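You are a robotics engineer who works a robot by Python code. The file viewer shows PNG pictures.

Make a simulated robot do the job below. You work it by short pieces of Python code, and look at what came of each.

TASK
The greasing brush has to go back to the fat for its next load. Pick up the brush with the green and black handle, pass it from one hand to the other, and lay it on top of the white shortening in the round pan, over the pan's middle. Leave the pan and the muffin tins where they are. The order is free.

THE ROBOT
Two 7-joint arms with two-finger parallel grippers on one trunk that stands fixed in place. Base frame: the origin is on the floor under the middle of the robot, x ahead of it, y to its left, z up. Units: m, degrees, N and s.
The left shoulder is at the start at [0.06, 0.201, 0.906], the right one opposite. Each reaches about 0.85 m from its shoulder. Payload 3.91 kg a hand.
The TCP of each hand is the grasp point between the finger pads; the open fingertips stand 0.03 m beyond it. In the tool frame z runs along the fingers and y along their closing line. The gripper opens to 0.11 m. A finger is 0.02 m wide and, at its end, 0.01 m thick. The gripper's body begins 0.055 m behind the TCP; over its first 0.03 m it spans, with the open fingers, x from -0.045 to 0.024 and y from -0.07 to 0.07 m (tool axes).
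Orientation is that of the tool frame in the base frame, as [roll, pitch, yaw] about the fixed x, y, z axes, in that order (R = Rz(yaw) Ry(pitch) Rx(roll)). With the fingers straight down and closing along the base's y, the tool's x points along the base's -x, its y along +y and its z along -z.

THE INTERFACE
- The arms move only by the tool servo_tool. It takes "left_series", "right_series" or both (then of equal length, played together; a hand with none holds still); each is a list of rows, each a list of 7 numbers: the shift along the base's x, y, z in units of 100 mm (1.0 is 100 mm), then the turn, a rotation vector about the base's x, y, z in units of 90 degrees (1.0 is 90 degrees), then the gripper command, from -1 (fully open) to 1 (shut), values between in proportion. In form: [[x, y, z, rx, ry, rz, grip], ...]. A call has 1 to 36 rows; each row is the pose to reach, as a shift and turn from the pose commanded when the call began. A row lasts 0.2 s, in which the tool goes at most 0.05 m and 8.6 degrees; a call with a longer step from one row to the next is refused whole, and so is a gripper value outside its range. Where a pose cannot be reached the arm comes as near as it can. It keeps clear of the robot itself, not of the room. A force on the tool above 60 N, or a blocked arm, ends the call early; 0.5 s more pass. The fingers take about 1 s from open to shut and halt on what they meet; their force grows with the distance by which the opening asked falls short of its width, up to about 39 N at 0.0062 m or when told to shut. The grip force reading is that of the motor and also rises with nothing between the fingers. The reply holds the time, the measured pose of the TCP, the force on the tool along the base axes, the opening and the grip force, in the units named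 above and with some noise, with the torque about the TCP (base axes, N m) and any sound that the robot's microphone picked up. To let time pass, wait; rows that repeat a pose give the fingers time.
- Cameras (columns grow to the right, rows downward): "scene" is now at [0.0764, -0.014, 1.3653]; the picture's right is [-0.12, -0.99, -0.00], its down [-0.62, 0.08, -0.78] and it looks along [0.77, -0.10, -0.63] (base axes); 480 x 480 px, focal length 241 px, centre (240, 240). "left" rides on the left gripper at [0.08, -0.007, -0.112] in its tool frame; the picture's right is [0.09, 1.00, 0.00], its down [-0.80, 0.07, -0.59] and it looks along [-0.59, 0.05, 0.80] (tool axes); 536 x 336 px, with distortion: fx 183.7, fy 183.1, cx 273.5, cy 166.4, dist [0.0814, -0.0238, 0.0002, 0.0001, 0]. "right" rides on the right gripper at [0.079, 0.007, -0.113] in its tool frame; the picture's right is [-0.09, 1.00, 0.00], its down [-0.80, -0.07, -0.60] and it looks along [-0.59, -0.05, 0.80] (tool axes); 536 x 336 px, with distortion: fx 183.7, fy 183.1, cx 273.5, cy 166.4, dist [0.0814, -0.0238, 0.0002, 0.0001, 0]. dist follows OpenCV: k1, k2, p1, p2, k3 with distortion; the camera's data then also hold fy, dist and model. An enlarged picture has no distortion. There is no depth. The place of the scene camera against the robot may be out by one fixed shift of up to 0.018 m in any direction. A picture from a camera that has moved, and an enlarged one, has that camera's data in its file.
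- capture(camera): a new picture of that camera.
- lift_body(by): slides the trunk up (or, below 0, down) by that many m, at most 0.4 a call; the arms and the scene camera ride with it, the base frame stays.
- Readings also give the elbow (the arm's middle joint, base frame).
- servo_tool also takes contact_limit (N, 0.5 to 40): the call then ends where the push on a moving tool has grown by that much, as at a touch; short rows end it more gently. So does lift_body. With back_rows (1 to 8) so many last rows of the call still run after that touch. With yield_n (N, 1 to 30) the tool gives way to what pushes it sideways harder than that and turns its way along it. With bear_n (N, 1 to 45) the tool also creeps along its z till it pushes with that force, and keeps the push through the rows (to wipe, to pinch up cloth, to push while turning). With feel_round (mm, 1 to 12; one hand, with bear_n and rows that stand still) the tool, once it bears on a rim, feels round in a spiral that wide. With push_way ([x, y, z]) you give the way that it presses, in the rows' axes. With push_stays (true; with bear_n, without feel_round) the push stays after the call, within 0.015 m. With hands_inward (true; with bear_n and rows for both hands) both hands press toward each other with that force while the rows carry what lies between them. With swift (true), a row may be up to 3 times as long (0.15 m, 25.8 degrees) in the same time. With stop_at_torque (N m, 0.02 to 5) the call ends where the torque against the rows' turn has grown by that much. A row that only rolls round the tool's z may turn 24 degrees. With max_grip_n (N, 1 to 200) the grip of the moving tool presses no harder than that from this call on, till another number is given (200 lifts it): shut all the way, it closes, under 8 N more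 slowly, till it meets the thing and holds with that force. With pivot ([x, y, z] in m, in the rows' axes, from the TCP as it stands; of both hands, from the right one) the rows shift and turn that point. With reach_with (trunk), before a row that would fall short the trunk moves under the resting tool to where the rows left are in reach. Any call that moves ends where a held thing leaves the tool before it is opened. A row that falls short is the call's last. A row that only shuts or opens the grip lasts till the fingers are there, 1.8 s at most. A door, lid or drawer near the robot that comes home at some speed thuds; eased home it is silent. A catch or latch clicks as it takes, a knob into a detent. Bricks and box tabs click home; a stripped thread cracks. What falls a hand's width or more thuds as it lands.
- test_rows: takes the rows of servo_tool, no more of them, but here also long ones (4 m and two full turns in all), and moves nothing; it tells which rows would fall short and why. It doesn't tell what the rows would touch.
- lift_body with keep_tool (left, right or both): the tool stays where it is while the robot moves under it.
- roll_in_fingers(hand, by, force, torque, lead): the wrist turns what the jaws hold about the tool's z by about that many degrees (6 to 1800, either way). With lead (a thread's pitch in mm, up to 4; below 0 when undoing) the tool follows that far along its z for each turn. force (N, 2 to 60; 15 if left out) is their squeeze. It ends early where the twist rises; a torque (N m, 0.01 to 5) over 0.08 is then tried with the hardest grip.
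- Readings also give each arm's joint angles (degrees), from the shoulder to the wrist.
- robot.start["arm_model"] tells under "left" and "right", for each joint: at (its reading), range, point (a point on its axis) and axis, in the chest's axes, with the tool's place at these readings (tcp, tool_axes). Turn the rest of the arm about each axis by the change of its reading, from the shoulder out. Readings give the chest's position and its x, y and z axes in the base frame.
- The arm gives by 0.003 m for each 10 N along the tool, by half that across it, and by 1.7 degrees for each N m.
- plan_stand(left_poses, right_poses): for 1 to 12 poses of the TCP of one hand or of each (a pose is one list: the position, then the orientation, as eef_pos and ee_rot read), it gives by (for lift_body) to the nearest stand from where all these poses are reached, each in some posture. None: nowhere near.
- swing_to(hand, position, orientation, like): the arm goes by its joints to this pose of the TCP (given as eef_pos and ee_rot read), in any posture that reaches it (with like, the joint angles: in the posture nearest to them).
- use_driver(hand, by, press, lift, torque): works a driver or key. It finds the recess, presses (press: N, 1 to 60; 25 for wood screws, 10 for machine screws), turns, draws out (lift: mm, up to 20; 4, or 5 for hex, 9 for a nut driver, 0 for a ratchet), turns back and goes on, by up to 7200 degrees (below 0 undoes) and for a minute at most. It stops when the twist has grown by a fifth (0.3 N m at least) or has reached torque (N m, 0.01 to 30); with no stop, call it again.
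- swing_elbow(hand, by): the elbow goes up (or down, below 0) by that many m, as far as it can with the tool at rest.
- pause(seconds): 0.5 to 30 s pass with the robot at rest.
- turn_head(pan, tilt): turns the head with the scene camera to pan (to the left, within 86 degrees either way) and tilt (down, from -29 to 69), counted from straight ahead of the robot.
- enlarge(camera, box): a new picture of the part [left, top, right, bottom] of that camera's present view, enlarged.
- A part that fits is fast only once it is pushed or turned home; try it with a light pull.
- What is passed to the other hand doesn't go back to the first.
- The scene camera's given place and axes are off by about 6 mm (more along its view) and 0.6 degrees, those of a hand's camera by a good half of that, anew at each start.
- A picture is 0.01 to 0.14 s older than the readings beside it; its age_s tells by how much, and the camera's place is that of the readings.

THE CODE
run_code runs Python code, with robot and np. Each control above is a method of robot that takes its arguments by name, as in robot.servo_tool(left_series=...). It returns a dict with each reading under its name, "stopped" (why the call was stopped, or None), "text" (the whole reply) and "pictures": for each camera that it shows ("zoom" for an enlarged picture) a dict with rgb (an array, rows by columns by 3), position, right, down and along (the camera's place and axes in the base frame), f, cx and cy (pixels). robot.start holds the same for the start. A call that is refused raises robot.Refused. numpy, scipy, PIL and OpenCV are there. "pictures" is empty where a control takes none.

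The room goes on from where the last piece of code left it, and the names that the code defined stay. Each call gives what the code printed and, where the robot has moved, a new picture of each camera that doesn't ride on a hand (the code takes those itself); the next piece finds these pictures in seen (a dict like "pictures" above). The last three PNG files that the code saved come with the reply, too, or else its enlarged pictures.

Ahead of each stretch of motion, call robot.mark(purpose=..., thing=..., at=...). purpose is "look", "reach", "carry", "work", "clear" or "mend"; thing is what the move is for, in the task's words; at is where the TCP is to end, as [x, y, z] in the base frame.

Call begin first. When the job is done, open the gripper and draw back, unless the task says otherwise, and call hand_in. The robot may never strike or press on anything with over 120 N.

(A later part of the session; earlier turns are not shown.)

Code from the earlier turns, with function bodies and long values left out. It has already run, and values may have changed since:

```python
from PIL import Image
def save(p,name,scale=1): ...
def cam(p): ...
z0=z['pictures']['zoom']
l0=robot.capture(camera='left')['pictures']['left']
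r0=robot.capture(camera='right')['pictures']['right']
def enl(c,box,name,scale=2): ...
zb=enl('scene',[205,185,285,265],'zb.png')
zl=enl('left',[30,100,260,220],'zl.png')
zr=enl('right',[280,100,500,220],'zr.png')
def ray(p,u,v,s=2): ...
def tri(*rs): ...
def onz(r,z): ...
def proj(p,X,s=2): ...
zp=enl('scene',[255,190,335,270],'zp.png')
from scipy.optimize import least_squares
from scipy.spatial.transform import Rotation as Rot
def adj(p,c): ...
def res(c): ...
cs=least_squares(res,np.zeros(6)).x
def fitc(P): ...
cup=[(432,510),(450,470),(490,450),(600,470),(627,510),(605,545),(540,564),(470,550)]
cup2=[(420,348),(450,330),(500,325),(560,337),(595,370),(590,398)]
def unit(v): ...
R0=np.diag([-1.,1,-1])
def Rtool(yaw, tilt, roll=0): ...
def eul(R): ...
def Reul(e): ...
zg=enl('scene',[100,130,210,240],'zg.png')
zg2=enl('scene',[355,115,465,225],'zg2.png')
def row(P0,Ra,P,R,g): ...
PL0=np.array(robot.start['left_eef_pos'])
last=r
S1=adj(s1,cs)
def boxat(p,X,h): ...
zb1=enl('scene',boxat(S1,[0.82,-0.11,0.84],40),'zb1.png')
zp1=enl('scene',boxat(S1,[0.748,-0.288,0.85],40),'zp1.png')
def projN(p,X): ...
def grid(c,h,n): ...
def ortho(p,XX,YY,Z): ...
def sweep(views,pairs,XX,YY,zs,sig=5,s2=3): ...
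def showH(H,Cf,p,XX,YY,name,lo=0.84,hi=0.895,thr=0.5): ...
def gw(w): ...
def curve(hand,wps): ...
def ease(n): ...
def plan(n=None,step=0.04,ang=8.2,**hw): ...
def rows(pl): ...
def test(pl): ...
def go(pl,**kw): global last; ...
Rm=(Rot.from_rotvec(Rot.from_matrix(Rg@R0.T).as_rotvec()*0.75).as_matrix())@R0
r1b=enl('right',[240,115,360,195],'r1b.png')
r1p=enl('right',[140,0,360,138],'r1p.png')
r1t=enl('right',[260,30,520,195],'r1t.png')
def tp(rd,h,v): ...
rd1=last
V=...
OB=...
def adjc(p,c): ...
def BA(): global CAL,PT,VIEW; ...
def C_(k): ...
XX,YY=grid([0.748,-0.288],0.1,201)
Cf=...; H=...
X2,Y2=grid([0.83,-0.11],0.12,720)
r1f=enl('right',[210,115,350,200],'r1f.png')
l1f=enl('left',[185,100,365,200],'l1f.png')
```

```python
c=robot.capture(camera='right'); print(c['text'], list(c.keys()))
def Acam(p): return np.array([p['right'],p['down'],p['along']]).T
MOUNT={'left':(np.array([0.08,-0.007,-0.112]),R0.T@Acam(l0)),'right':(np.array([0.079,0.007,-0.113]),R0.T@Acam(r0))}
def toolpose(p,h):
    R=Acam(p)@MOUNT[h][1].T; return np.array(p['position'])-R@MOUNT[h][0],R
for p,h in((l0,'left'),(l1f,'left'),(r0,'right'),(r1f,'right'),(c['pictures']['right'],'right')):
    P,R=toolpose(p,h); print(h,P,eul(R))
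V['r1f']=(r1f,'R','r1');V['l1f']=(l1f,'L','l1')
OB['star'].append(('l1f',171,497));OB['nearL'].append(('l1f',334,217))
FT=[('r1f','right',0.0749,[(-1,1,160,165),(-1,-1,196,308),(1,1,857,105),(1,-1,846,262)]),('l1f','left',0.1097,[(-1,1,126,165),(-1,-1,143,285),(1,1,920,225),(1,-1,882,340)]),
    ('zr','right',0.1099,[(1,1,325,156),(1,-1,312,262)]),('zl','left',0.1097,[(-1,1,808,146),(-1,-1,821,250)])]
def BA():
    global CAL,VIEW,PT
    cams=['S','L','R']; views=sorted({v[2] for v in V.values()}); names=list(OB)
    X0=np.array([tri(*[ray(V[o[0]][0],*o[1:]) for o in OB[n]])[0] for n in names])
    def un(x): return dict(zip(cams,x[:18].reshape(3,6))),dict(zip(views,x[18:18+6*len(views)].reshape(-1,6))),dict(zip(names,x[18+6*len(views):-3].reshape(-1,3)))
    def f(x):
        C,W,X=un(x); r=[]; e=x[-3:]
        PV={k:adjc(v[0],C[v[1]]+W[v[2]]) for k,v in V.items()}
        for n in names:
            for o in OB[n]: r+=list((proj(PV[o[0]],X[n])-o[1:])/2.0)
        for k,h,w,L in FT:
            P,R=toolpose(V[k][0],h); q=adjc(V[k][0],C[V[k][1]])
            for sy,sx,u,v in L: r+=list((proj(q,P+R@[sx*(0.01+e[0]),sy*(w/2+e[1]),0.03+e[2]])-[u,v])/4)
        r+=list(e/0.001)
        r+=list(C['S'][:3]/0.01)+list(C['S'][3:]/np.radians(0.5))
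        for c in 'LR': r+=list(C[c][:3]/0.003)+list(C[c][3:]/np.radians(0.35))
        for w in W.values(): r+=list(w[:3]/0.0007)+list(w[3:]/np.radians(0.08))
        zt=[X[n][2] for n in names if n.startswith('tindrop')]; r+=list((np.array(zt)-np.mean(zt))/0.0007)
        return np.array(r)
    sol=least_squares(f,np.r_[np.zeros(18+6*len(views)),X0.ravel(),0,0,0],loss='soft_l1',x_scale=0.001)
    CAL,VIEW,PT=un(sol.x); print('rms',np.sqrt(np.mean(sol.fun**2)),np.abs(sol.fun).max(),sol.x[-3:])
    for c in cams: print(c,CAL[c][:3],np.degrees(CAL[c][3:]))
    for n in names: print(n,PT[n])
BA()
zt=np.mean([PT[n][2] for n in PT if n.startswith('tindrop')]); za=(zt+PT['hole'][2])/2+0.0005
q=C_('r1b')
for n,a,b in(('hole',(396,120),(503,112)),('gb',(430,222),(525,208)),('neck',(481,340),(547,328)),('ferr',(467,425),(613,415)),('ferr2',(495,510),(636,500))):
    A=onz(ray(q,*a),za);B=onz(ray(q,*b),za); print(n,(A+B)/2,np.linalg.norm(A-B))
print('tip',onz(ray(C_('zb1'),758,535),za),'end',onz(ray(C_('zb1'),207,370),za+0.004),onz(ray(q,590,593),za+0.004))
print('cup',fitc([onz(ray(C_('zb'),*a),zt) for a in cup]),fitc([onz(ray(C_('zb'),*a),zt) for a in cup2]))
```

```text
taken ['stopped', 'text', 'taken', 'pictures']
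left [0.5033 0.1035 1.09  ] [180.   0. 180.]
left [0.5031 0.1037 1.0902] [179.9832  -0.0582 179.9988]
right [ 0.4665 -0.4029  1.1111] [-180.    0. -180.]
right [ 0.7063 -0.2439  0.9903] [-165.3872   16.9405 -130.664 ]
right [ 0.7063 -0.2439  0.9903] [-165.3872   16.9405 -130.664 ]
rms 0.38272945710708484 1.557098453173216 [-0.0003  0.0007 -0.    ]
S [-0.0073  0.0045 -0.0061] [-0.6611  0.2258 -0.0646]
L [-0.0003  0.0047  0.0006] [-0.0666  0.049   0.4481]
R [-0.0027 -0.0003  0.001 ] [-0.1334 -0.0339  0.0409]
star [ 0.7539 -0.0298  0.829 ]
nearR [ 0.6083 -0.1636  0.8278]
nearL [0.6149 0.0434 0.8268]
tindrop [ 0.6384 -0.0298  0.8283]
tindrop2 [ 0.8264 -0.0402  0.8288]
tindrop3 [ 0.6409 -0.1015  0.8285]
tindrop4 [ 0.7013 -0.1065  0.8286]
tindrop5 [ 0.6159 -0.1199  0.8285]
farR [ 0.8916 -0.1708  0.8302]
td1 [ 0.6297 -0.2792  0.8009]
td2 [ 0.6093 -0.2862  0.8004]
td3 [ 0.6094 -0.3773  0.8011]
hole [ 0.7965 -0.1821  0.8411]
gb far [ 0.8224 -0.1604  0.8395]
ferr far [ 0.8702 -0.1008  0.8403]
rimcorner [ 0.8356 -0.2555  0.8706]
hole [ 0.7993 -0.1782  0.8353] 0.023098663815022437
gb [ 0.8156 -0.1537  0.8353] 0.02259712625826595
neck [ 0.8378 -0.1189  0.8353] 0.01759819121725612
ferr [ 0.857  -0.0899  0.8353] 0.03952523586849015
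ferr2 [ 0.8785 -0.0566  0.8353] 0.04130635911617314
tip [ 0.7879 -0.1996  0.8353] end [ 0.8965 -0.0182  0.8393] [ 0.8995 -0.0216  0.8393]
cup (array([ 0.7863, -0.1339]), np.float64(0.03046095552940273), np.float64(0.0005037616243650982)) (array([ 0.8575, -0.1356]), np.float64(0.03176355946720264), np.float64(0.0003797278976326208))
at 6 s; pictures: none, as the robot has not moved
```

```python
MOUNT={'left':(np.array([0.0817,-0.0076,-0.1118]),R0.T@Acam(l0)),'right':(np.array([0.0776,0.0077,-0.1131]),R0.T@Acam(r0))}
print(toolpose(r1f,'right')[0])
BA()
zt=np.mean([PT[n][2] for n in PT if n.startswith('tindrop')]); za=(zt+PT['hole'][2])/2+0.001
q=C_('r1b'); AX={}
for n,a,b in(('hole',(396,120),(503,112)),('gb',(430,222),(525,208)),('neck',(481,340),(547,328)),('ferr',(467,425),(613,415)),('ferr2',(495,510),(636,500))):
    A=onz(ray(q,*a),za);B=onz(ray(q,*b),za); AX[n]=(A+B)/2; print(n,(A+B)/2,np.linalg.norm(A-B))
print('tip',onz(ray(C_('zb1'),758,535),za),'end',onz(ray(C_('zb1'),207,370),za+0.004),onz(ray(q,590,593),za+0.004))
cupc=fitc([onz(ray(C_('zb'),*a),zt+0.001) for a in cup])[0]; print('cup',cupc)
uB=unit(AX['ferr2']-AX['hole']); yawB=np.degrees(np.arctan2(uB[1],uB[0])); print(yawB)
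AM=robot.start['arm_model']
def fk(h,qd):
    m=AM[h]; P=[np.array(p) for p in m['point']]+[np.array(m['tcp'])]; A=[unit(a) for a in m['axis']]; R=np.array(m['tool_axes']).T
    for i in range(7):
        Q=Rot.from_rotvec(A[i]*np.radians(qd[i]-m['at'][i])).as_matrix()
        for j in range(i+1,8): P[j]=P[i]+Q@(P[j]-P[i])
        for j in range(i+1,7): A[j]=Q@A[j]
        R=Q@R
    Cx=np.array(last['chest axes']).T; c=np.array(last['chest position'])
    return [c+Cx@p for p in P],Cx@R
P,R=fk('right',last['right_joint angles']); print(P[-1],P[1])
for q4 in (2,10,15,20,30):
    P,_=fk('right',[0,50,0,q4,0,50,0]); print(q4,np.linalg.norm(P[5]-P[1]))
SH={h:fk(h,last[h+'_joint angles'])[0][1] for h in('left','right')}
for ds in (0,-0.006):
 for t,roll in((20,21),(20,23),(23,21),(25,19),(25,21),(28,18),(28,20)):
    Gx=AX['gb']+ds*uB; R=Rtool(yawB,t,roll); P=Gx-0.024*R[:,2]; W=P-0.205*R[:,2]
    print(ds,t,roll,'reach',round(np.linalg.norm(W-SH['right']),4),'cam',P+R@[0.079,0.007,-0.113],'cam low',P+R@[0.092,0.02,-0.104])
```

```text
[ 0.706  -0.2454  0.99  ]
rms 0.42083428098828884 2.249812940200114 [-0.0004  0.0006 -0.0001]
S [-0.0074  0.0048 -0.0072] [-0.663   0.2537  0.0053]
L [0.0004 0.0067 0.0018] [ 0.1477 -0.0309  0.5355]
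R [-0.0034 -0.0017  0.0009] [-0.1944 -0.0933  0.1243]
star [ 0.7548 -0.03    0.8278]
nearR [ 0.6087 -0.164   0.8265]
nearL [0.6157 0.0435 0.8256]
tindrop [ 0.6392 -0.0298  0.8271]
tindrop2 [ 0.8277 -0.0405  0.8276]
tindrop3 [ 0.6415 -0.1018  0.8272]
tindrop4 [ 0.7021 -0.1069  0.8273]
tindrop5 [ 0.6164 -0.1202  0.8272]
farR [ 0.893  -0.1716  0.8288]
td1 [ 0.6299 -0.2799  0.7997]
td2 [ 0.6094 -0.2869  0.7991]
td3 [ 0.6093 -0.3781  0.7999]
hole [ 0.7975 -0.1829  0.8398]
gb far [ 0.8235 -0.1611  0.8382]
ferr far [ 0.8715 -0.1014  0.8391]
rimcorner [ 0.8366 -0.2565  0.8694]
hole [ 0.7999 -0.1792  0.8345] 0.023113412424202017
gb [ 0.8162 -0.1547  0.8345] 0.022617873960656263
neck [ 0.8386 -0.1199  0.8345] 0.017621053786324208
ferr [ 0.8578 -0.0908  0.8345] 0.03958069594340601
ferr2 [ 0.8795 -0.0575  0.8345] 0.04137711292930071
tip [ 0.7883 -0.2002  0.8345] end [ 0.8975 -0.0186  0.8385] [ 0.9007 -0.0223  0.8385]
cup [ 0.786  -0.1342]
56.80579217764489
[ 0.7038 -0.2437  0.9931] [ 0.0613 -0.2009  1.0344]
2 0.6499064107360575
10 0.6475281775759666
15 0.6444410213945017
20 0.6401291740581918
30 0.6278667323652216
0 20 21 reach 0.6479 cam [ 0.714  -0.2325  0.927 ] cam low [ 0.7027 -0.2361  0.9103]
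0 20 23 reach 0.6423 cam [ 0.7113 -0.2308  0.9254] cam low [ 0.7005 -0.2346  0.9085]
0 23 21 reach 0.6429 cam [ 0.7131 -0.2381  0.9209] cam low [ 0.7023 -0.2412  0.9038]
0 25 19 reach 0.6454 cam [ 0.7151 -0.2433  0.9181] cam low [ 0.7041 -0.2457  0.901 ]
0 25 21 reach 0.6398 cam [ 0.7127 -0.2417  0.9168] cam low [ 0.7022 -0.2444  0.8994]
0 28 18 reach 0.6439 cam [ 0.7156 -0.2491  0.9121] cam low [ 0.7049 -0.2508  0.8948]
0 28 20 reach 0.6383 cam [ 0.7133 -0.2476  0.911 ] cam low [ 0.7032 -0.2496  0.8933]
-0.006 20 21 reach 0.6445 cam [ 0.7107 -0.2375  0.927 ] cam low [ 0.6994 -0.2411  0.9103]
-0.006 20 23 reach 0.6388 cam [ 0.708  -0.2358  0.9254] cam low [ 0.6972 -0.2397  0.9085]
-0.006 23 21 reach 0.6395 cam [ 0.7098 -0.2431  0.9209] cam low [ 0.699  -0.2462  0.9038]
-0.006 25 19 reach 0.6421 cam [ 0.7118 -0.2483  0.9181] cam low [ 0.7009 -0.2507  0.901 ]
-0.006 25 21 reach 0.6365 cam [ 0.7094 -0.2467  0.9168] cam low [ 0.6989 -0.2494  0.8994]
-0.006 28 18 reach 0.6407 cam [ 0.7123 -0.2541  0.9121] cam low [ 0.7016 -0.2558  0.8948]
-0.006 28 20 reach 0.6351 cam [ 0.71   -0.2526  0.911 ] cam low [ 0.6999 -0.2547  0.8933]
at 6 s; pictures: none, as the robot has not moved
```

```python
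G=np.array([0.8158,-0.1543,0.835])
Rg=Rtool(yawB,26,19); Pg=G-0.024*Rg[:,2]; Ppre=Pg-0.04*Rg[:,2]
print(np.linalg.norm(Pg-0.205*Rg[:,2]-SH['right']),Pg,Ppre)
Rw=(Rot.from_rotvec(Rot.from_matrix(Rg@Rm.T).as_rotvec()*0.8).as_matrix())@Rm
pl=plan(right=[(Ppre-0.045*Rg[:,2]+[-0.004,-0.008,0],Rw,gw(0.042)),(Ppre,Rg,gw(0.038))],step=0.033)
print(test({'right':pl['right']+[(Pg,Rg,gw(0.038))]}))
for P,R,g in pl['right']: print(P,P+R@[0.092,0.02,-0.104])
robot.mark(purpose='reach',thing='brush with the green and black handle',at=[float(a) for a in Pg])
rd2=go(pl)
r2=robot.capture(camera='right')['pictures']['right']; save(r2,'r2.png',2)
r2b=enl('right',[170,60,390,200],'r2b.png')
print(toolpose(r2b,'right')[0],eul(toolpose(r2b,'right')[1]))
s2b=enl('scene',boxat(S1,[0.80,-0.17,0.87],45),'s2b.png')
```

```text
0.6434818526419294 [ 0.8042 -0.1593  0.8554] [ 0.7848 -0.1675  0.8894]
every row is in reach
[ 0.7103 -0.2382  0.9844] [ 0.6011 -0.2993  1.0477]
[ 0.721  -0.2249  0.973 ] [ 0.6128 -0.2915  1.0325]
[ 0.7371 -0.2062  0.9552] [ 0.6308 -0.2802  1.0092]
[ 0.753  -0.1899  0.9356] [ 0.649  -0.2701  0.985 ]
[ 0.7689 -0.1774  0.9134] [ 0.6668 -0.2619  0.9595]
[ 0.7795 -0.1707  0.8975] [ 0.6785 -0.2573  0.942 ]
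[ 0.7848 -0.1675  0.8894] [ 0.6842 -0.255   0.9331]
right target [ 0.7848 -0.1675  0.8894] [-159.0382   24.4871 -114.1715] rows 7
t: 7.7
left_eef_pos: [0.5049, 0.1045, 1.0905]
left_ee_rot: [-180.0, -0.1, -180.0]
left_wrist_force: [0.1, -0.2, 0.7]
left_wrist_torque: [-0.03, 0.01, -0.01]
left_width: 0.1097
left_grip_force: 0.2
left_joint angles: [-23.7, 30.9, -2.1, 73.4, -17.7, 83.7, 25.1]
left_elbow: [0.2167, 0.2349, 1.3307]
right_eef_pos: [0.785, -0.167, 0.8902]
right_ee_rot: [-159.3, 24.2, -114.5]
right_wrist_force: [-0.2, -0.5, 0.7]
right_wrist_torque: [0.01, -0.01, -0.02]
right_width: 0.04
right_grip_force: 0.1
right_joint angles: [1.9, 71.6, 8.9, 32.5, -18.7, 47.9, -58.5]
right_elbow: [0.3826, -0.247, 1.1304]
right joints allow a turn about the tool's z of: [250.0, -120.0]
trunk travel left (down, up): [-0.48, 0.11]
chest position: [0.0034, 0.0, 1.0341]
chest axes: [[1.0, 0.0, -0.0028], [0.0, 1.0, 0.0002], [0.0028, -0.0002, 1.0]]
head pan, tilt: [-7.2, 38.8]
[ 0.7846 -0.1675  0.8895] [-159.0958   24.1288 -114.3474]
at 8 s; pictures: scene, r2.png, r2b.png, s2b.png
```

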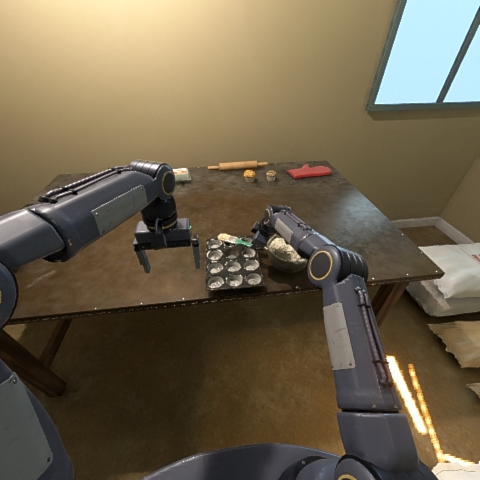

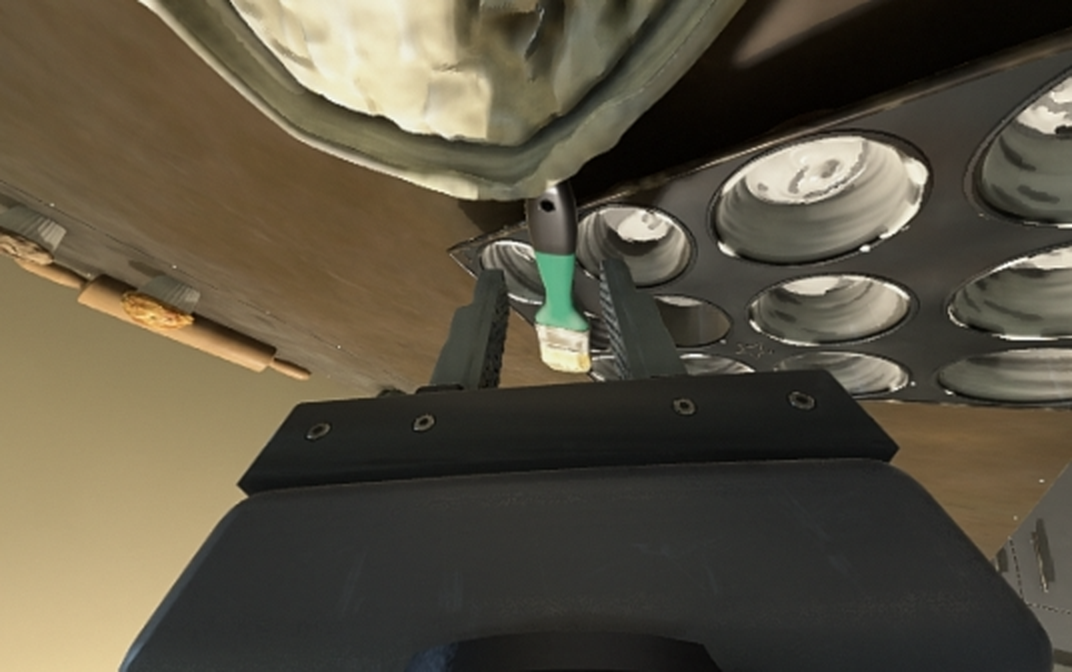

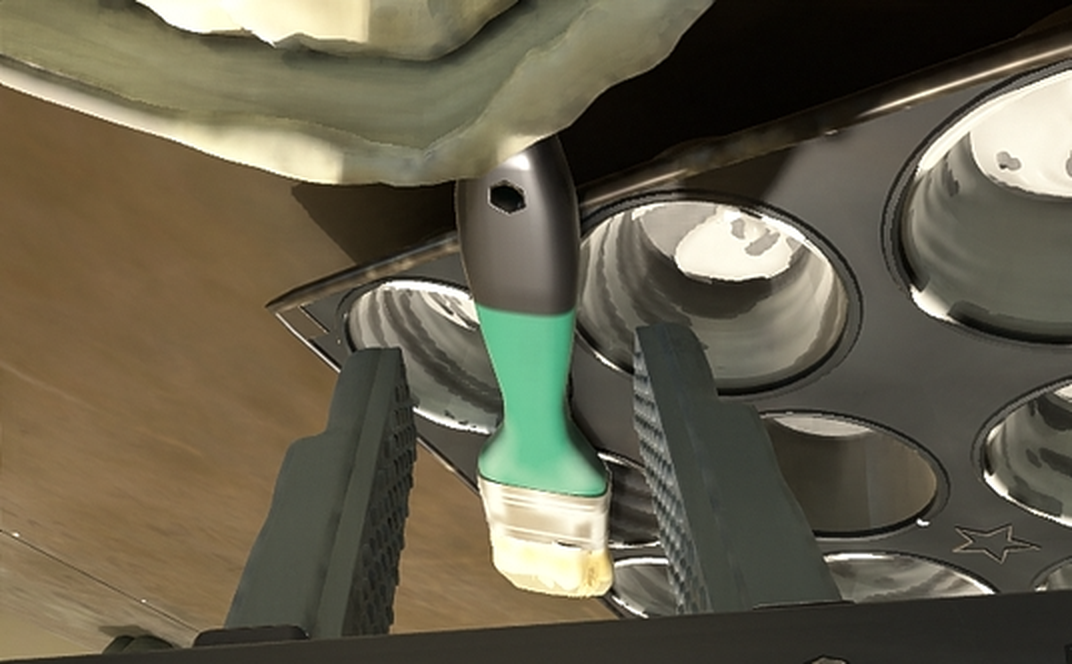

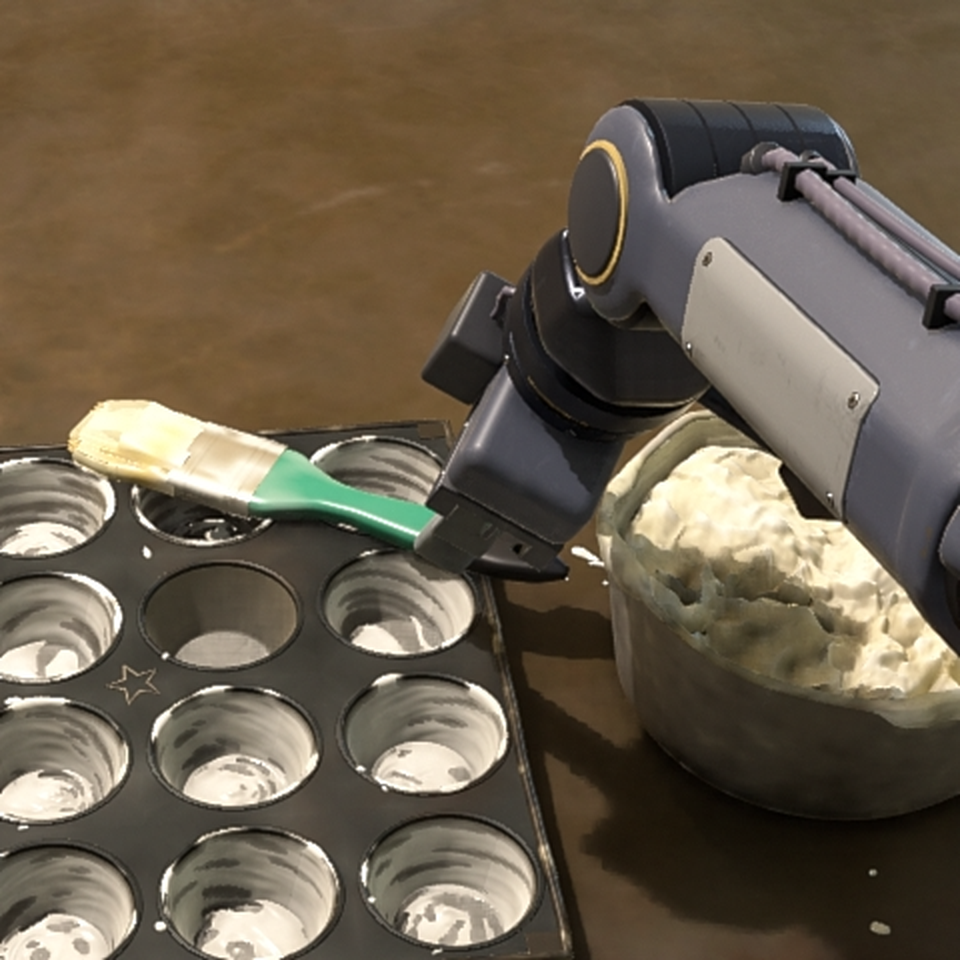

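```python
V['r2b']=(r2b,'R','r2')
q=C_('r2b')
for n in('star','hole','farR','gb far','ferr far'): print(n,proj(q,PT[n]))
print('G',proj(q,G))
OB['star'].append(('r2b',997,541));OB['hole'].append(('r2b',507,198));OB['farR'].append(('r2b',266,306))
OB['tindrop6']=[('r2b',923,523),('zb',241,563),('zb1',304,630)]
BA()
zt=np.mean([PT[n][2] for n in PT if n.startswith('tindrop')]); za=(zt+PT['hole'][2])/2+0.001
q=C_('r2b')
for n,a,b in(('hole',(455,205),(580,220)),('gb',(476,296),(577,304)),('neck',(504,415),(567,410)),('ferr',(478,470),(610,482))):
    A=onz(ray(q,*a),za);B=onz(ray(q,*b),za); print(n,(A+B)/2,np.linalg.norm(A-B),'in tool at grasp',Rg.T@((A+B)/2-Pg))
print('cup',fitc([onz(ray(q,*a),zt+0.001) for a in[(585,225),(640,196),(720,193),(810,232),(853,300),(820,365),(740,391),(610,362)]]))
```

```text
star [984.7258 544.9455]
hole [495.5307 202.5719]
farR [260.598  310.3573]
gb far [468.089  306.4817]
ferr far [474.3261 477.4321]
G [518.4467 307.9589]
rms 0.4413238530690512 2.369797060903198 [-0.0004  0.0005  0.0001]
S [-0.0081  0.0046 -0.0068] [-0.7445  0.2957 -0.0292]
L [0.0004 0.0071 0.0023] [ 0.3296 -0.0437  0.5401]
R [-0.0036 -0.0015  0.0014] [-0.0679 -0.0188  0.1255]
star [ 0.7533 -0.03    0.8272]
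nearR [ 0.608  -0.1639  0.8261]
nearL [0.6148 0.0435 0.8253]
tindrop [ 0.6383 -0.0298  0.8266]
tindrop2 [ 0.8266 -0.0405  0.827 ]
tindrop3 [ 0.6407 -0.1016  0.8268]
tindrop4 [ 0.7012 -0.1068  0.8268]
tindrop5 [ 0.6156 -0.1201  0.8268]
farR [ 0.8921 -0.1715  0.8279]
td1 [ 0.629  -0.2797  0.7993]
td2 [ 0.6086 -0.2867  0.7989]
td3 [ 0.6084 -0.3778  0.7997]
hole [ 0.7964 -0.1827  0.8393]
gb far [ 0.8225 -0.1609  0.8375]
ferr far [ 0.8704 -0.1013  0.8383]
rimcorner [ 0.8357 -0.2563  0.8687]
tindrop6 [ 0.7674 -0.0425  0.8271]
hole [ 0.8013 -0.1758  0.8341] 0.024478364315363974 in tool at grasp [0.0236 0.0006 0.0133]
gb [ 0.8146 -0.1552  0.8341] 0.0226506767804301 in tool at grasp [0.0015 0.0008 0.024 ]
neck [ 0.8385 -0.1193  0.8341] 0.019054430685922833 in tool at grasp [-0.0371  0.0004  0.043 ]
ferr [ 0.8562 -0.0918  0.8341] 0.041006433024614895 in tool at grasp [-0.0665  0.0007  0.0572]
cup (array([ 0.7852, -0.1362]), np.float64(0.029867596487566053), np.float64(0.00036053522636183606))
at 8 s; pictures: none, as the robot has not moved
```

```python
G=np.array([0.8147,-0.1551,0.8342]); Pg=G-0.024*Rg[:,2]
pl=plan(n=4,right=[(Pg,Rg,gw(0.034))]); pl['right']=[(P,R,gw(0.034)) for P,R,g in pl['right']]
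robot.mark(purpose='reach',thing='brush with the green and black handle',at=[float(a) for a in Pg])
rd3=go(pl,contact_limit=4)
r3b=enl('right',[200,90,360,200],'r3b.png')
print(toolpose(r3b,'right')[0],eul(toolpose(r3b,'right')[1]))
s3b=enl('scene',boxat(S1,[0.81,-0.14,0.85],40),'s3b.png')
```

```text
right target [ 0.8031 -0.1601  0.8546] [-159.0382   24.4871 -114.1715] rows 4
t: 9.7
left_eef_pos: [0.505, 0.1046, 1.0904]
left_ee_rot: [-180.0, -0.1, -180.0]
left_wrist_force: [-0.3, -0.1, -0.2]
left_wrist_torque: [-0.05, -0.03, 0.01]
left_width: 0.1097
left_grip_force: 0.0
left_joint angles: [-23.7, 30.9, -2.1, 73.4, -17.7, 83.7, 25.1]
left_elbow: [0.2167, 0.2349, 1.3307]
right_eef_pos: [0.8045, -0.159, 0.8553]
right_ee_rot: [-159.5, 24.6, -114.3]
right_wrist_force: [0.3, 0.3, -0.6]
right_wrist_torque: [-0.01, 0.01, -0.03]
right_width: 0.034
right_grip_force: 0.0
right_joint angles: [1.7, 81.6, 10.0, 18.1, -17.9, 51.8, -61.5]
right_elbow: [0.394, -0.227, 1.0754]
right joints allow a turn about the tool's z of: [240.0, -110.0]
trunk travel left (down, up): [-0.48, 0.11]
chest position: [0.0035, 0.0001, 1.0341]
chest axes: [[1.0, 0.0, -0.0029], [0.0, 1.0, 0.0001], [0.0029, -0.0001, 1.0]]
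head pan, tilt: [-7.2, 38.8]
[ 0.8041 -0.1589  0.8539] [-159.361    24.6341 -114.4484]
at 10 s; pictures: scene, r3b.png, s3b.png
```

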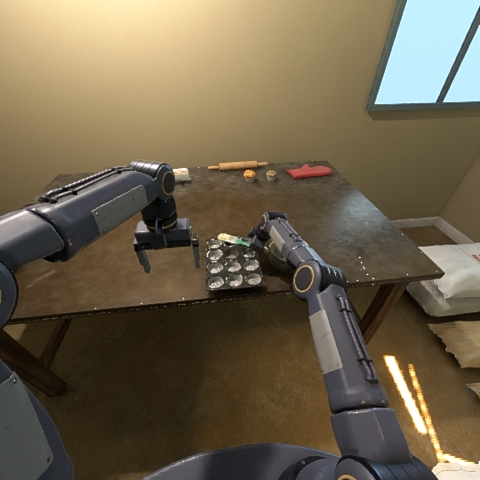

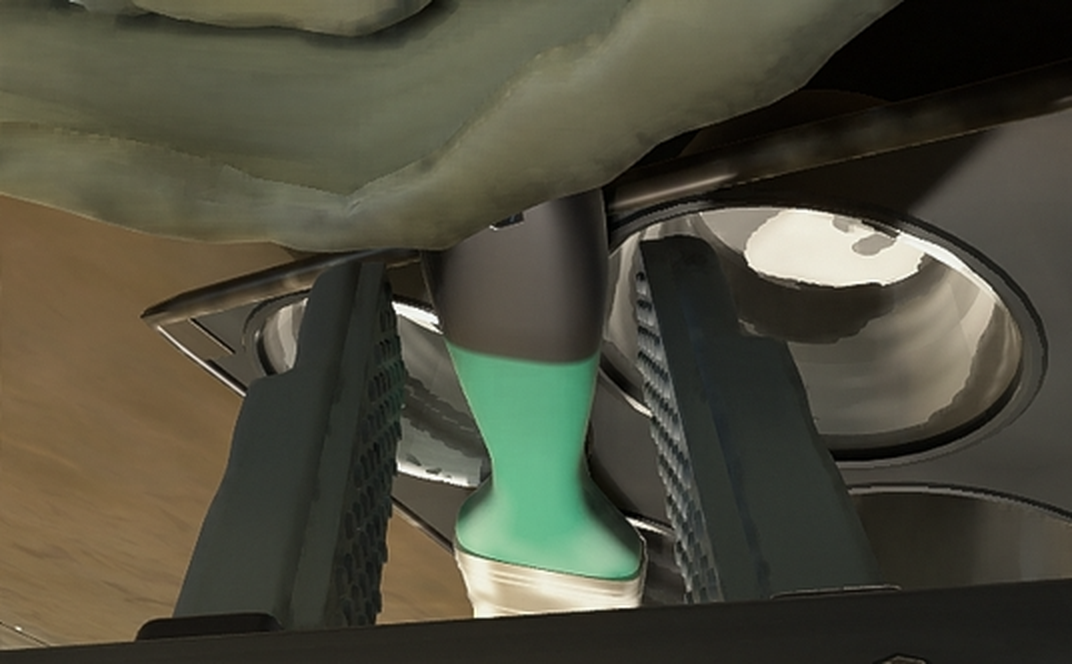

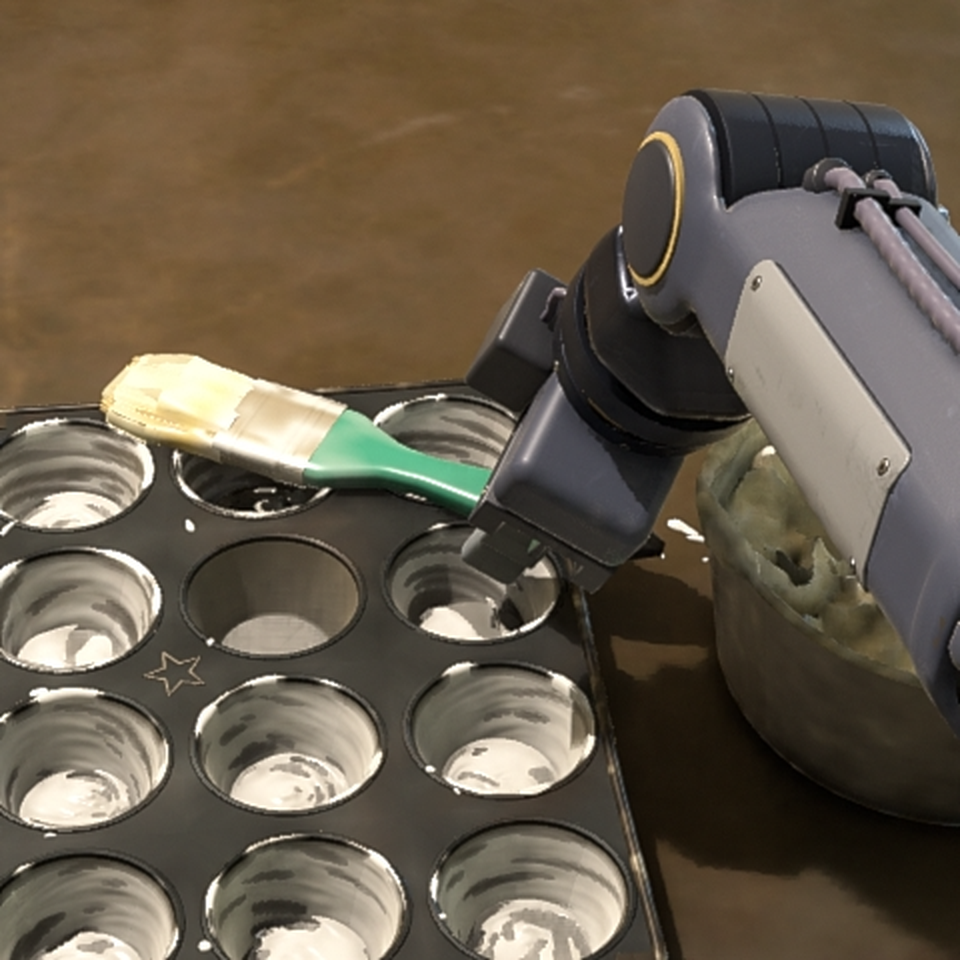

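```python
rd4=go({'right':[(Pg,Rg,1.0)]},max_grip_n=22)
r4b=enl('right',[200,90,360,200],'r4b.png')
print(toolpose(r4b,'right')[0],eul(toolpose(r4b,'right')[1]))
s4b=enl('scene',boxat(S1,[0.81,-0.14,0.85],40),'s4b.png')
```

```text
right target [ 0.8031 -0.1601  0.8546] [-159.0382   24.4871 -114.1715] rows 1
t: 11.1
left_eef_pos: [0.505, 0.1045, 1.0904]
left_ee_rot: [-180.0, -0.1, -180.0]
left_wrist_force: [0.4, 0.1, 0.3]
left_mean force: [0.04, -0.23, 0.13]
left_wrist_torque: [-0.06, 0.02, -0.01]
left_width: 0.1097
left_grip_force: 0.1
left_joint angles: [-23.7, 31.0, -2.1, 73.3, -17.7, 83.7, 25.1]
left_elbow: [0.2167, 0.2349, 1.3307]
right_eef_pos: [0.804, -0.1591, 0.8557]
right_ee_rot: [-159.4, 24.5, -114.3]
right_wrist_force: [-0.6, 0.5, 1.2]
right_mean force: [0.01, 0.45, 0.15]
right_wrist_torque: [0.01, -0.01, -0.01]
right_width: 0.0222
right_grip_force: 18.8
right_joint angles: [1.6, 81.4, 9.8, 18.6, -18.0, 51.6, -61.3]
right_elbow: [0.3945, -0.2282, 1.0797]
right joints allow a turn about the tool's z of: [240.0, -110.0]
trunk travel left (down, up): [-0.48, 0.11]
chest position: [0.0034, 0.0001, 1.034]
chest axes: [[1.0, 0.0, -0.0028], [0.0, 1.0, 0.0001], [0.0028, -0.0001, 1.0]]
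head pan, tilt: [-7.2, 38.8]
[ 0.8034 -0.1596  0.8539] [-159.3436   24.5778 -114.4146]
at 11 s; pictures: scene, r4b.png, s4b.png
```

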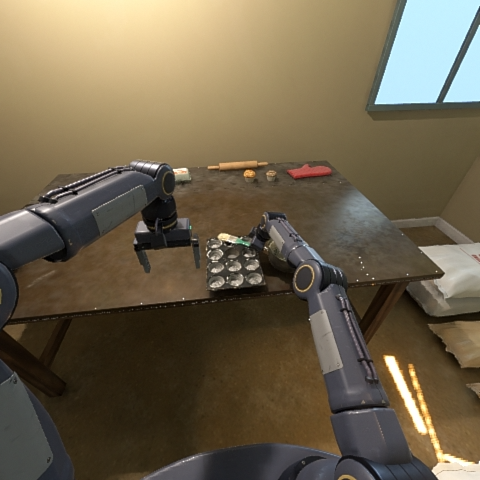

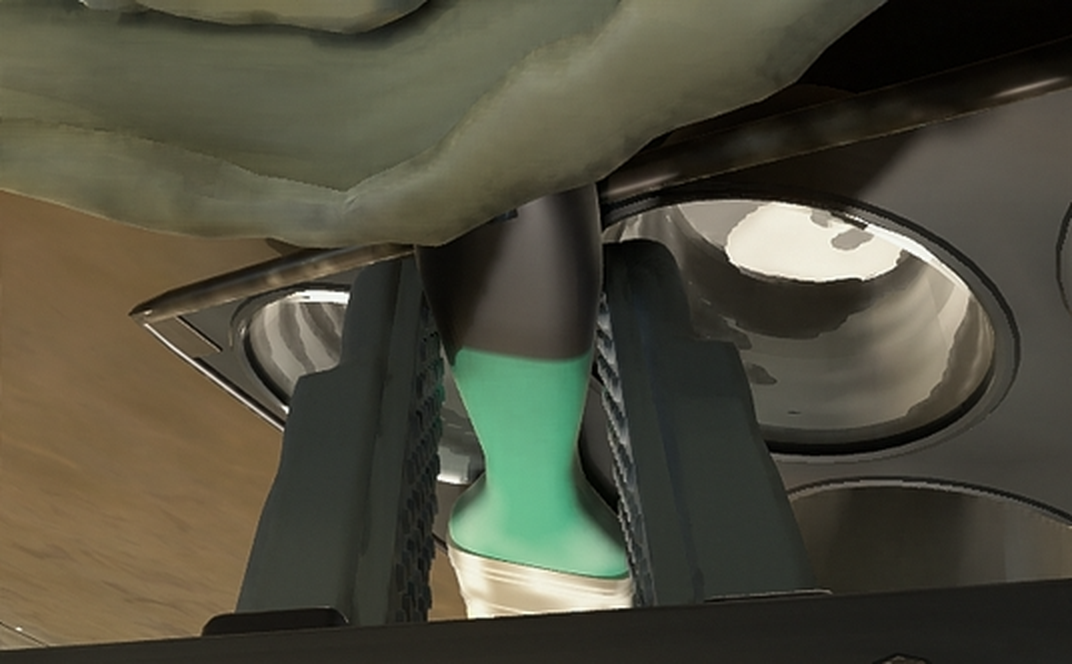

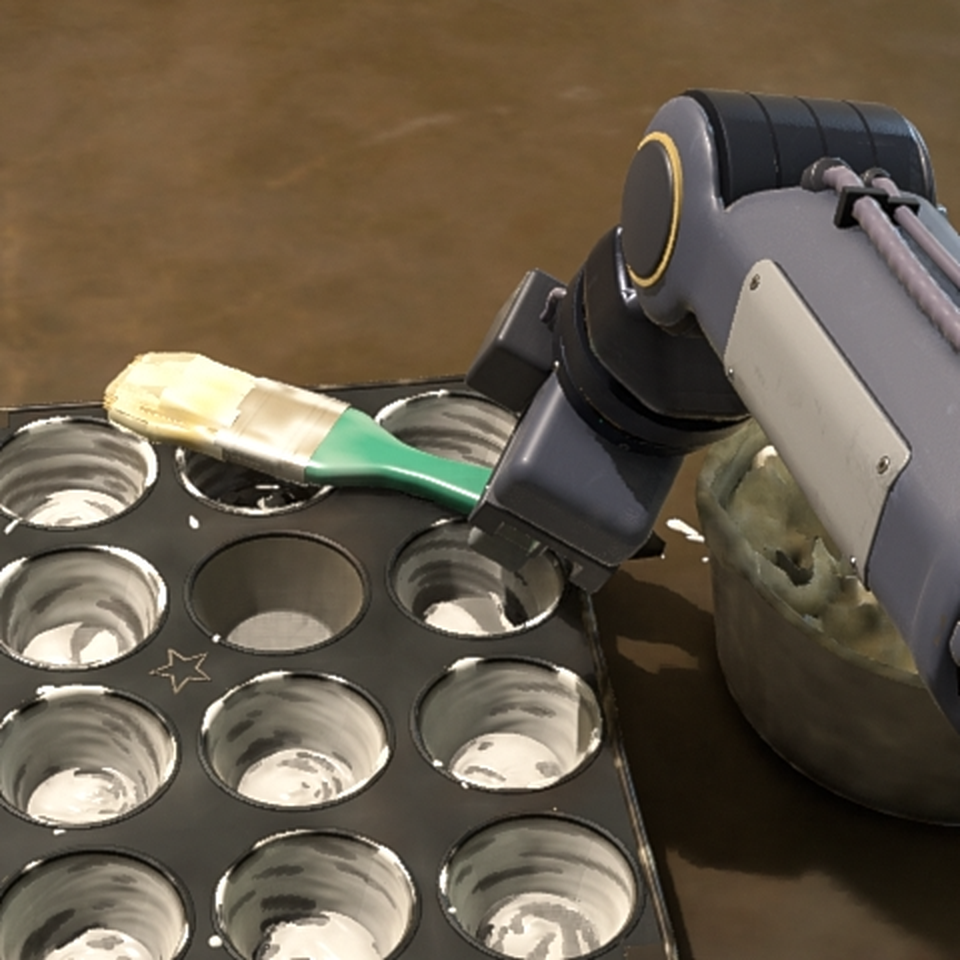

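```python
yawH=112; GH=np.array([0.67,-0.15,0.95]); RH=Rtool(yawH,26,19); PH=GH-0.024*RH[:,2]
robot.mark(purpose='carry',thing='brush with the green and black handle',at=[float(a) for a in PH])
Pl=Pg+np.array([-0.022,-0.006,0.045])
pl=plan(n=4,right=[(Pl,Rg,1.0)]); print(test({'right':pl['right']+[(PH,RH,1.0)]}))
rd5=go(pl)
r5b=enl('right',[200,90,360,200],'r5b.png')
s5b=enl('scene',boxat(S1,[0.80,-0.14,0.87],45),'s5b.png')
```

```text
every row is in reach
right target [ 0.7811 -0.1661  0.8996] [-159.0382   24.4871 -114.1715] rows 4
t: 12.3
left_eef_pos: [0.505, 0.1045, 1.0905]
left_ee_rot: [-180.0, -0.1, -180.0]
left_wrist_force: [0.3, 0.4, -0.5]
left_wrist_torque: [0.0, 0.02, 0.0]
left_width: 0.1097
left_grip_force: 0.0
left_joint angles: [-23.7, 31.0, -2.1, 73.3, -17.6, 83.7, 25.0]
left_elbow: [0.2167, 0.2349, 1.3307]
right_eef_pos: [0.7797, -0.165, 0.9002]
right_ee_rot: [-159.4, 24.3, -114.4]
right_wrist_force: [0.1, 0.2, -1.7]
right_wrist_torque: [0.0, -0.01, -0.01]
right_width: 0.0219
right_grip_force: 23.0
right_joint angles: [1.7, 69.7, 8.8, 34.5, -18.4, 47.9, -58.1]
right_elbow: [0.3776, -0.254, 1.1418]
right joints allow a turn about the tool's z of: [250.0, -120.0]
trunk travel left (down, up): [-0.48, 0.11]
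chest position: [0.0033, 0.0, 1.034]
chest axes: [[1.0, 0.0, -0.0028], [0.0, 1.0, 0.0002], [0.0028, -0.0002, 1.0]]
head pan, tilt: [-7.2, 38.8]
at 12 s; pictures: scene, r5b.png, s5b.png
```

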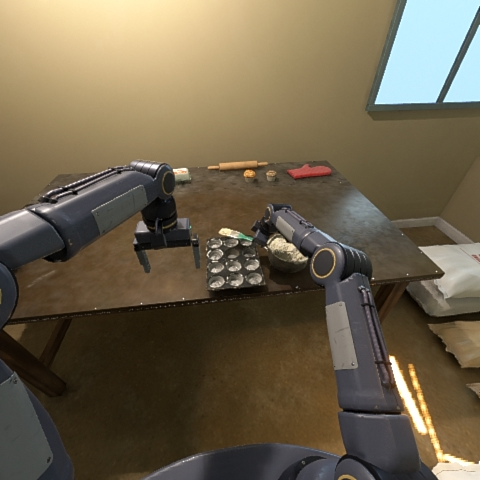

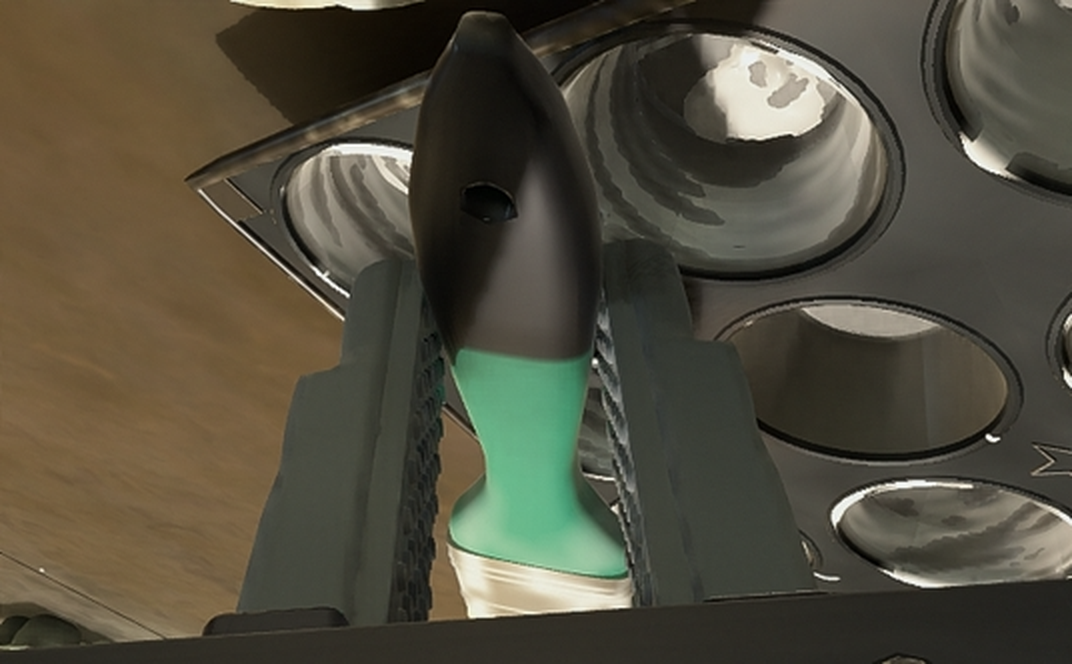

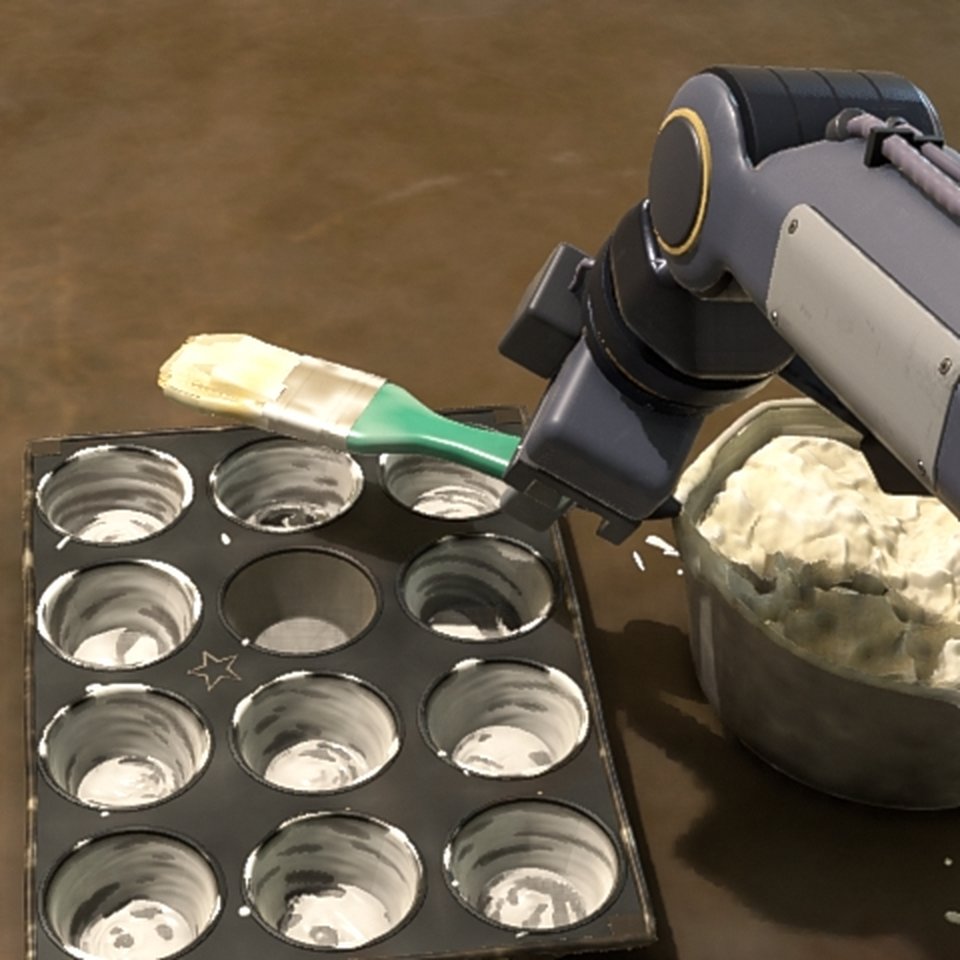

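```python
def hd(y): return np.array([np.cos(np.radians(y)),np.sin(np.radians(y)),0])
uH=hd(yawH); TL=53
RL=Rtool(yawH-180,TL); tipL=GH+0.093*uH; PLg=tipL-0.03*RL[:,2]; PLpre=PLg-0.06*RL[:,2]
pl=plan(right=[(np.array([0.745,-0.168,0.94]),Rtool(yawB+14,26,19),1.0),(PH,RH,1.0)],left=[(PLpre,RL,gw(0.066))])
print(len(pl['left']),test(pl))
ext={'left':pl['left']+[(PLg,RL,0.)],'right':pl['right']+[(PH,RH,1.)]}
PRout=np.array([0.58,-0.42,1.02]); RRout=Rtool(60,20,10)
ext['left']+=[(PLg,RL,0.)]; ext['right']+=[(PRout,RRout,-1.)]
for t in (57,59,61):
    RP=Rtool(-35,t); PP=np.array([0.746,-0.285,0.864])-0.03*RP[:,2]
    e={'left':ext['left']+[(PP+[0,0,0.04],RP,0.),(PP,RP,0.)],'right':ext['right']+[(PRout,RRout,-1.)]*2}
    print(t,np.linalg.norm(PP-0.205*RP[:,2]-SH['left']),test(e))
    print('  body edge',PP+RP@[0.024,0,-0.055],'cam',PP+RP@[0.08,-0.007,-0.112])
# camera housing corners from the start picture
q=adjc(zg,CAL['S']+VIEW['s0'])
A=MOUNT['left'][1]; c0=np.array([0.08,-0.007,-0.112])
im=Image.open('zg.png').convert('RGB')
from PIL import ImageDraw
d=ImageDraw.Draw(im)
for a in(-0.014,0.014):
  for b in(-0.014,0.014):
    for c in(0,-0.03):
        u,v=proj(q,PL0+R0@(c0+A@[a,b,c])); d.ellipse([u-4,v-4,u+4,v+4],fill='red' if c==0 else 'yellow')
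for y in(-0.06,0.06):
    for x,z in((0.024,-0.055),(0.03,-0.075),(0.03,-0.105)):
        u,v=proj(q,PL0+R0@[x,y,z]); d.ellipse([u-4,v-4,u+4,v+4],fill='cyan')
im.save('hand.png')
```

```text
14 every row is in reach
57 0.6444756899794 every row is in reach
  body edge [ 0.6769 -0.2366  0.8902] cam [ 0.6087 -0.1974  0.8742]
59 0.6406350079820137 every row is in reach
  body edge [ 0.6762 -0.2361  0.8872] cam [ 0.6085 -0.1973  0.8686]
61 0.6371342759103596 every row is in reach
  body edge [ 0.6756 -0.2357  0.8842] cam [ 0.6085 -0.1973  0.8629]
at 12 s; pictures: scene, hand.png
```

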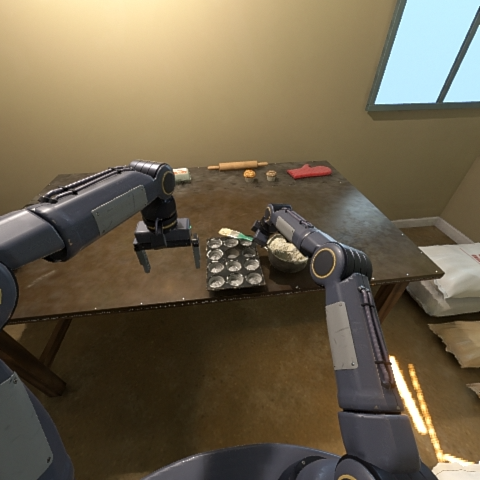

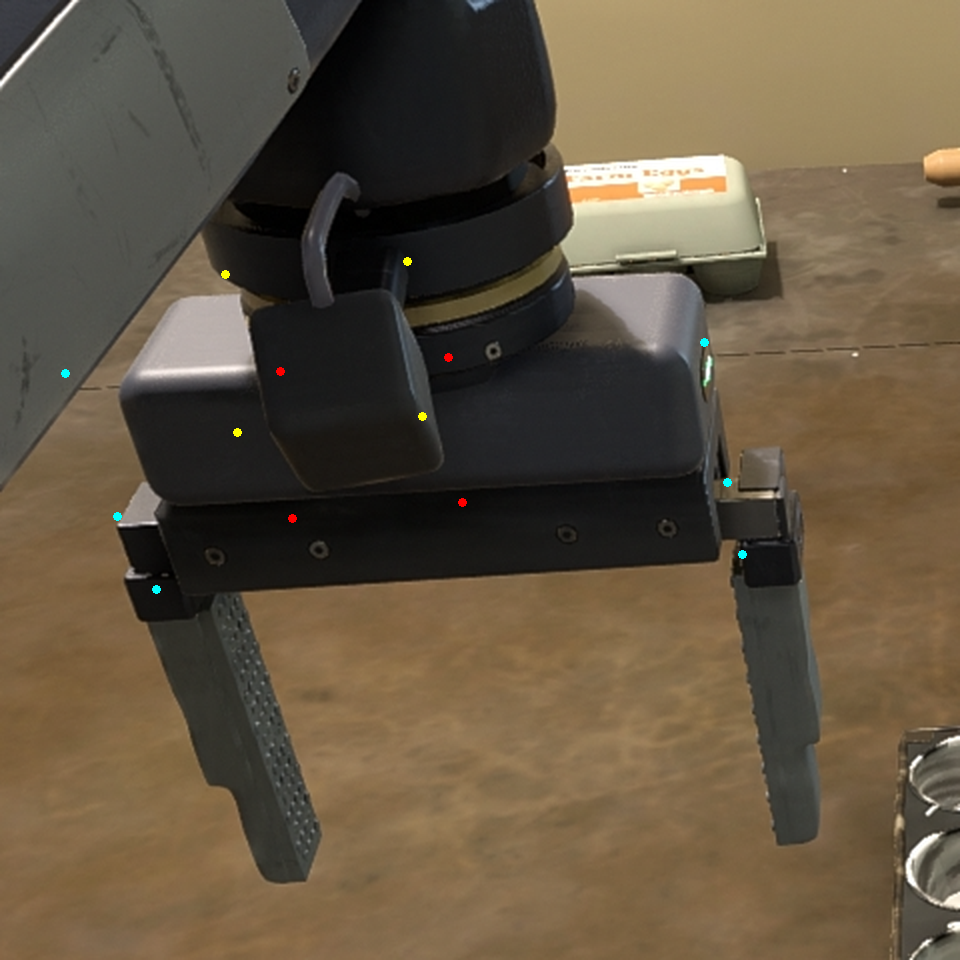

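```python
TL=51.5
RL=Rtool(yawH-180,TL); tipL=GH+0.093*uH; PLg=tipL-0.03*RL[:,2]; PLpre=PLg-0.06*RL[:,2]
pl=plan(right=[(np.array([0.745,-0.168,0.94]),Rtool(yawB+14,26,19),1.0),(PH,RH,1.0)],left=[(PLpre,RL,gw(0.066))])
bend=Rg.T@(np.array([0.899,-0.0205,0.845])-Pg)
for (P,R,_),(Q,S,_) in zip(pl['right'],pl['left']): print(P+R@bend,Q+S@[0.01,0,0.03],Q+S@[0.09,0,-0.11])
robot.mark(purpose='carry',thing='brush with the green and black handle, to pass it to the left hand',at=[float(a) for a in PH])
rd6=go(pl)
l6=robot.capture(camera='left')['pictures']['left']
r6b=enl('right',[200,90,360,200],'r6b.png')
l6b=enl('left',[180,70,380,200],'l6b.png')
s6b=enl('scene',boxat(S1,[0.63,-0.08,0.97],50),'s6b.png')
```

```text
[ 0.8706 -0.0246  0.894 ] [0.498  0.1017 1.0581] [0.4157 0.1051 1.1968]
[ 0.8576 -0.0211  0.9018] [0.5037 0.0967 1.054 ] [0.4171 0.1072 1.1897]
[ 0.838  -0.0163  0.9132] [0.5123 0.0892 1.0479] [0.42   0.1108 1.1784]
[ 0.8118 -0.0108  0.9269] [0.5238 0.079  1.0399] [0.4255 0.116  1.1622]
[ 0.7861 -0.0062  0.938 ] [0.5352 0.0685 1.0321] [0.433  0.1216 1.1449]
[ 0.7609 -0.0024  0.9465] [0.5466 0.0579 1.0244] [0.4427 0.127  1.1266]
[0.7362 0.0004 0.9526] [0.5578 0.0469 1.0171] [0.4548 0.1318 1.1075]
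[0.7119 0.0022 0.9568] [0.5689 0.0359 1.0099] [0.4692 0.1356 1.0881]
[0.6879 0.0029 0.9594] [0.5797 0.0247 1.0029] [0.4857 0.1381 1.0685]
[0.6644 0.0024 0.9607] [0.5902 0.0135 0.9961] [0.504  0.139  1.0493]
[0.6413 0.0008 0.9611] [0.6004 0.0023 0.9894] [0.5239 0.1381 1.0306]
[ 0.6243 -0.0012  0.961 ] [ 0.6079 -0.0061  0.9844] [0.5395 0.1362 1.0171]
[ 0.6131 -0.003   0.9609] [ 0.6128 -0.0117  0.9812] [0.5502 0.1344 1.0083]
[ 0.6076 -0.004   0.9608] [ 0.6152 -0.0145  0.9795] [0.5555 0.1333 1.0041]
right target [ 0.6674 -0.1624  0.9704] [-159.0382   24.4871  -58.9773] rows 14
left target [0.6088 0.0015 1.006 ] [180.   51.5 112. ] rows 14
t: 16.3
left_eef_pos: [0.6053, 0.0015, 1.0061]
left_ee_rot: [-179.7, 51.7, 112.4]
left_wrist_force: [0.5, -0.5, -0.1]
left_wrist_torque: [-0.02, -0.01, -0.02]
left_width: 0.0658
left_grip_force: 0.0
left_joint angles: [12.8, 47.9, 37.3, 80.9, -3.2, 34.0, -60.5]
left_elbow: [0.3063, 0.3319, 1.2262]
right_eef_pos: [0.6663, -0.1615, 0.9706]
right_ee_rot: [-159.0, 24.4, -59.1]
right_wrist_force: [-0.1, 0.6, -0.8]
right_wrist_torque: [-0.05, 0.03, -0.02]
right_width: 0.0219
right_grip_force: 22.9
right_joint angles: [13.3, 57.3, 29.3, 47.2, -14.2, 72.3, -112.0]
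right_elbow: [0.337, -0.3239, 1.1827]
left joints allow a turn about the tool's z of: [140.0, -270.0]
right joints allow a turn about the tool's z of: [300.0, -70.0]
trunk travel left (down, up): [-0.48, 0.11]
chest position: [0.0034, 0.0, 1.0341]
chest axes: [[1.0, 0.0, -0.0028], [0.0, 1.0, 0.0002], [0.0028, -0.0002, 1.0]]
head pan, tilt: [-7.2, 38.8]
at 16 s; pictures: scene, r6b.png, l6b.png, s6b.png
```

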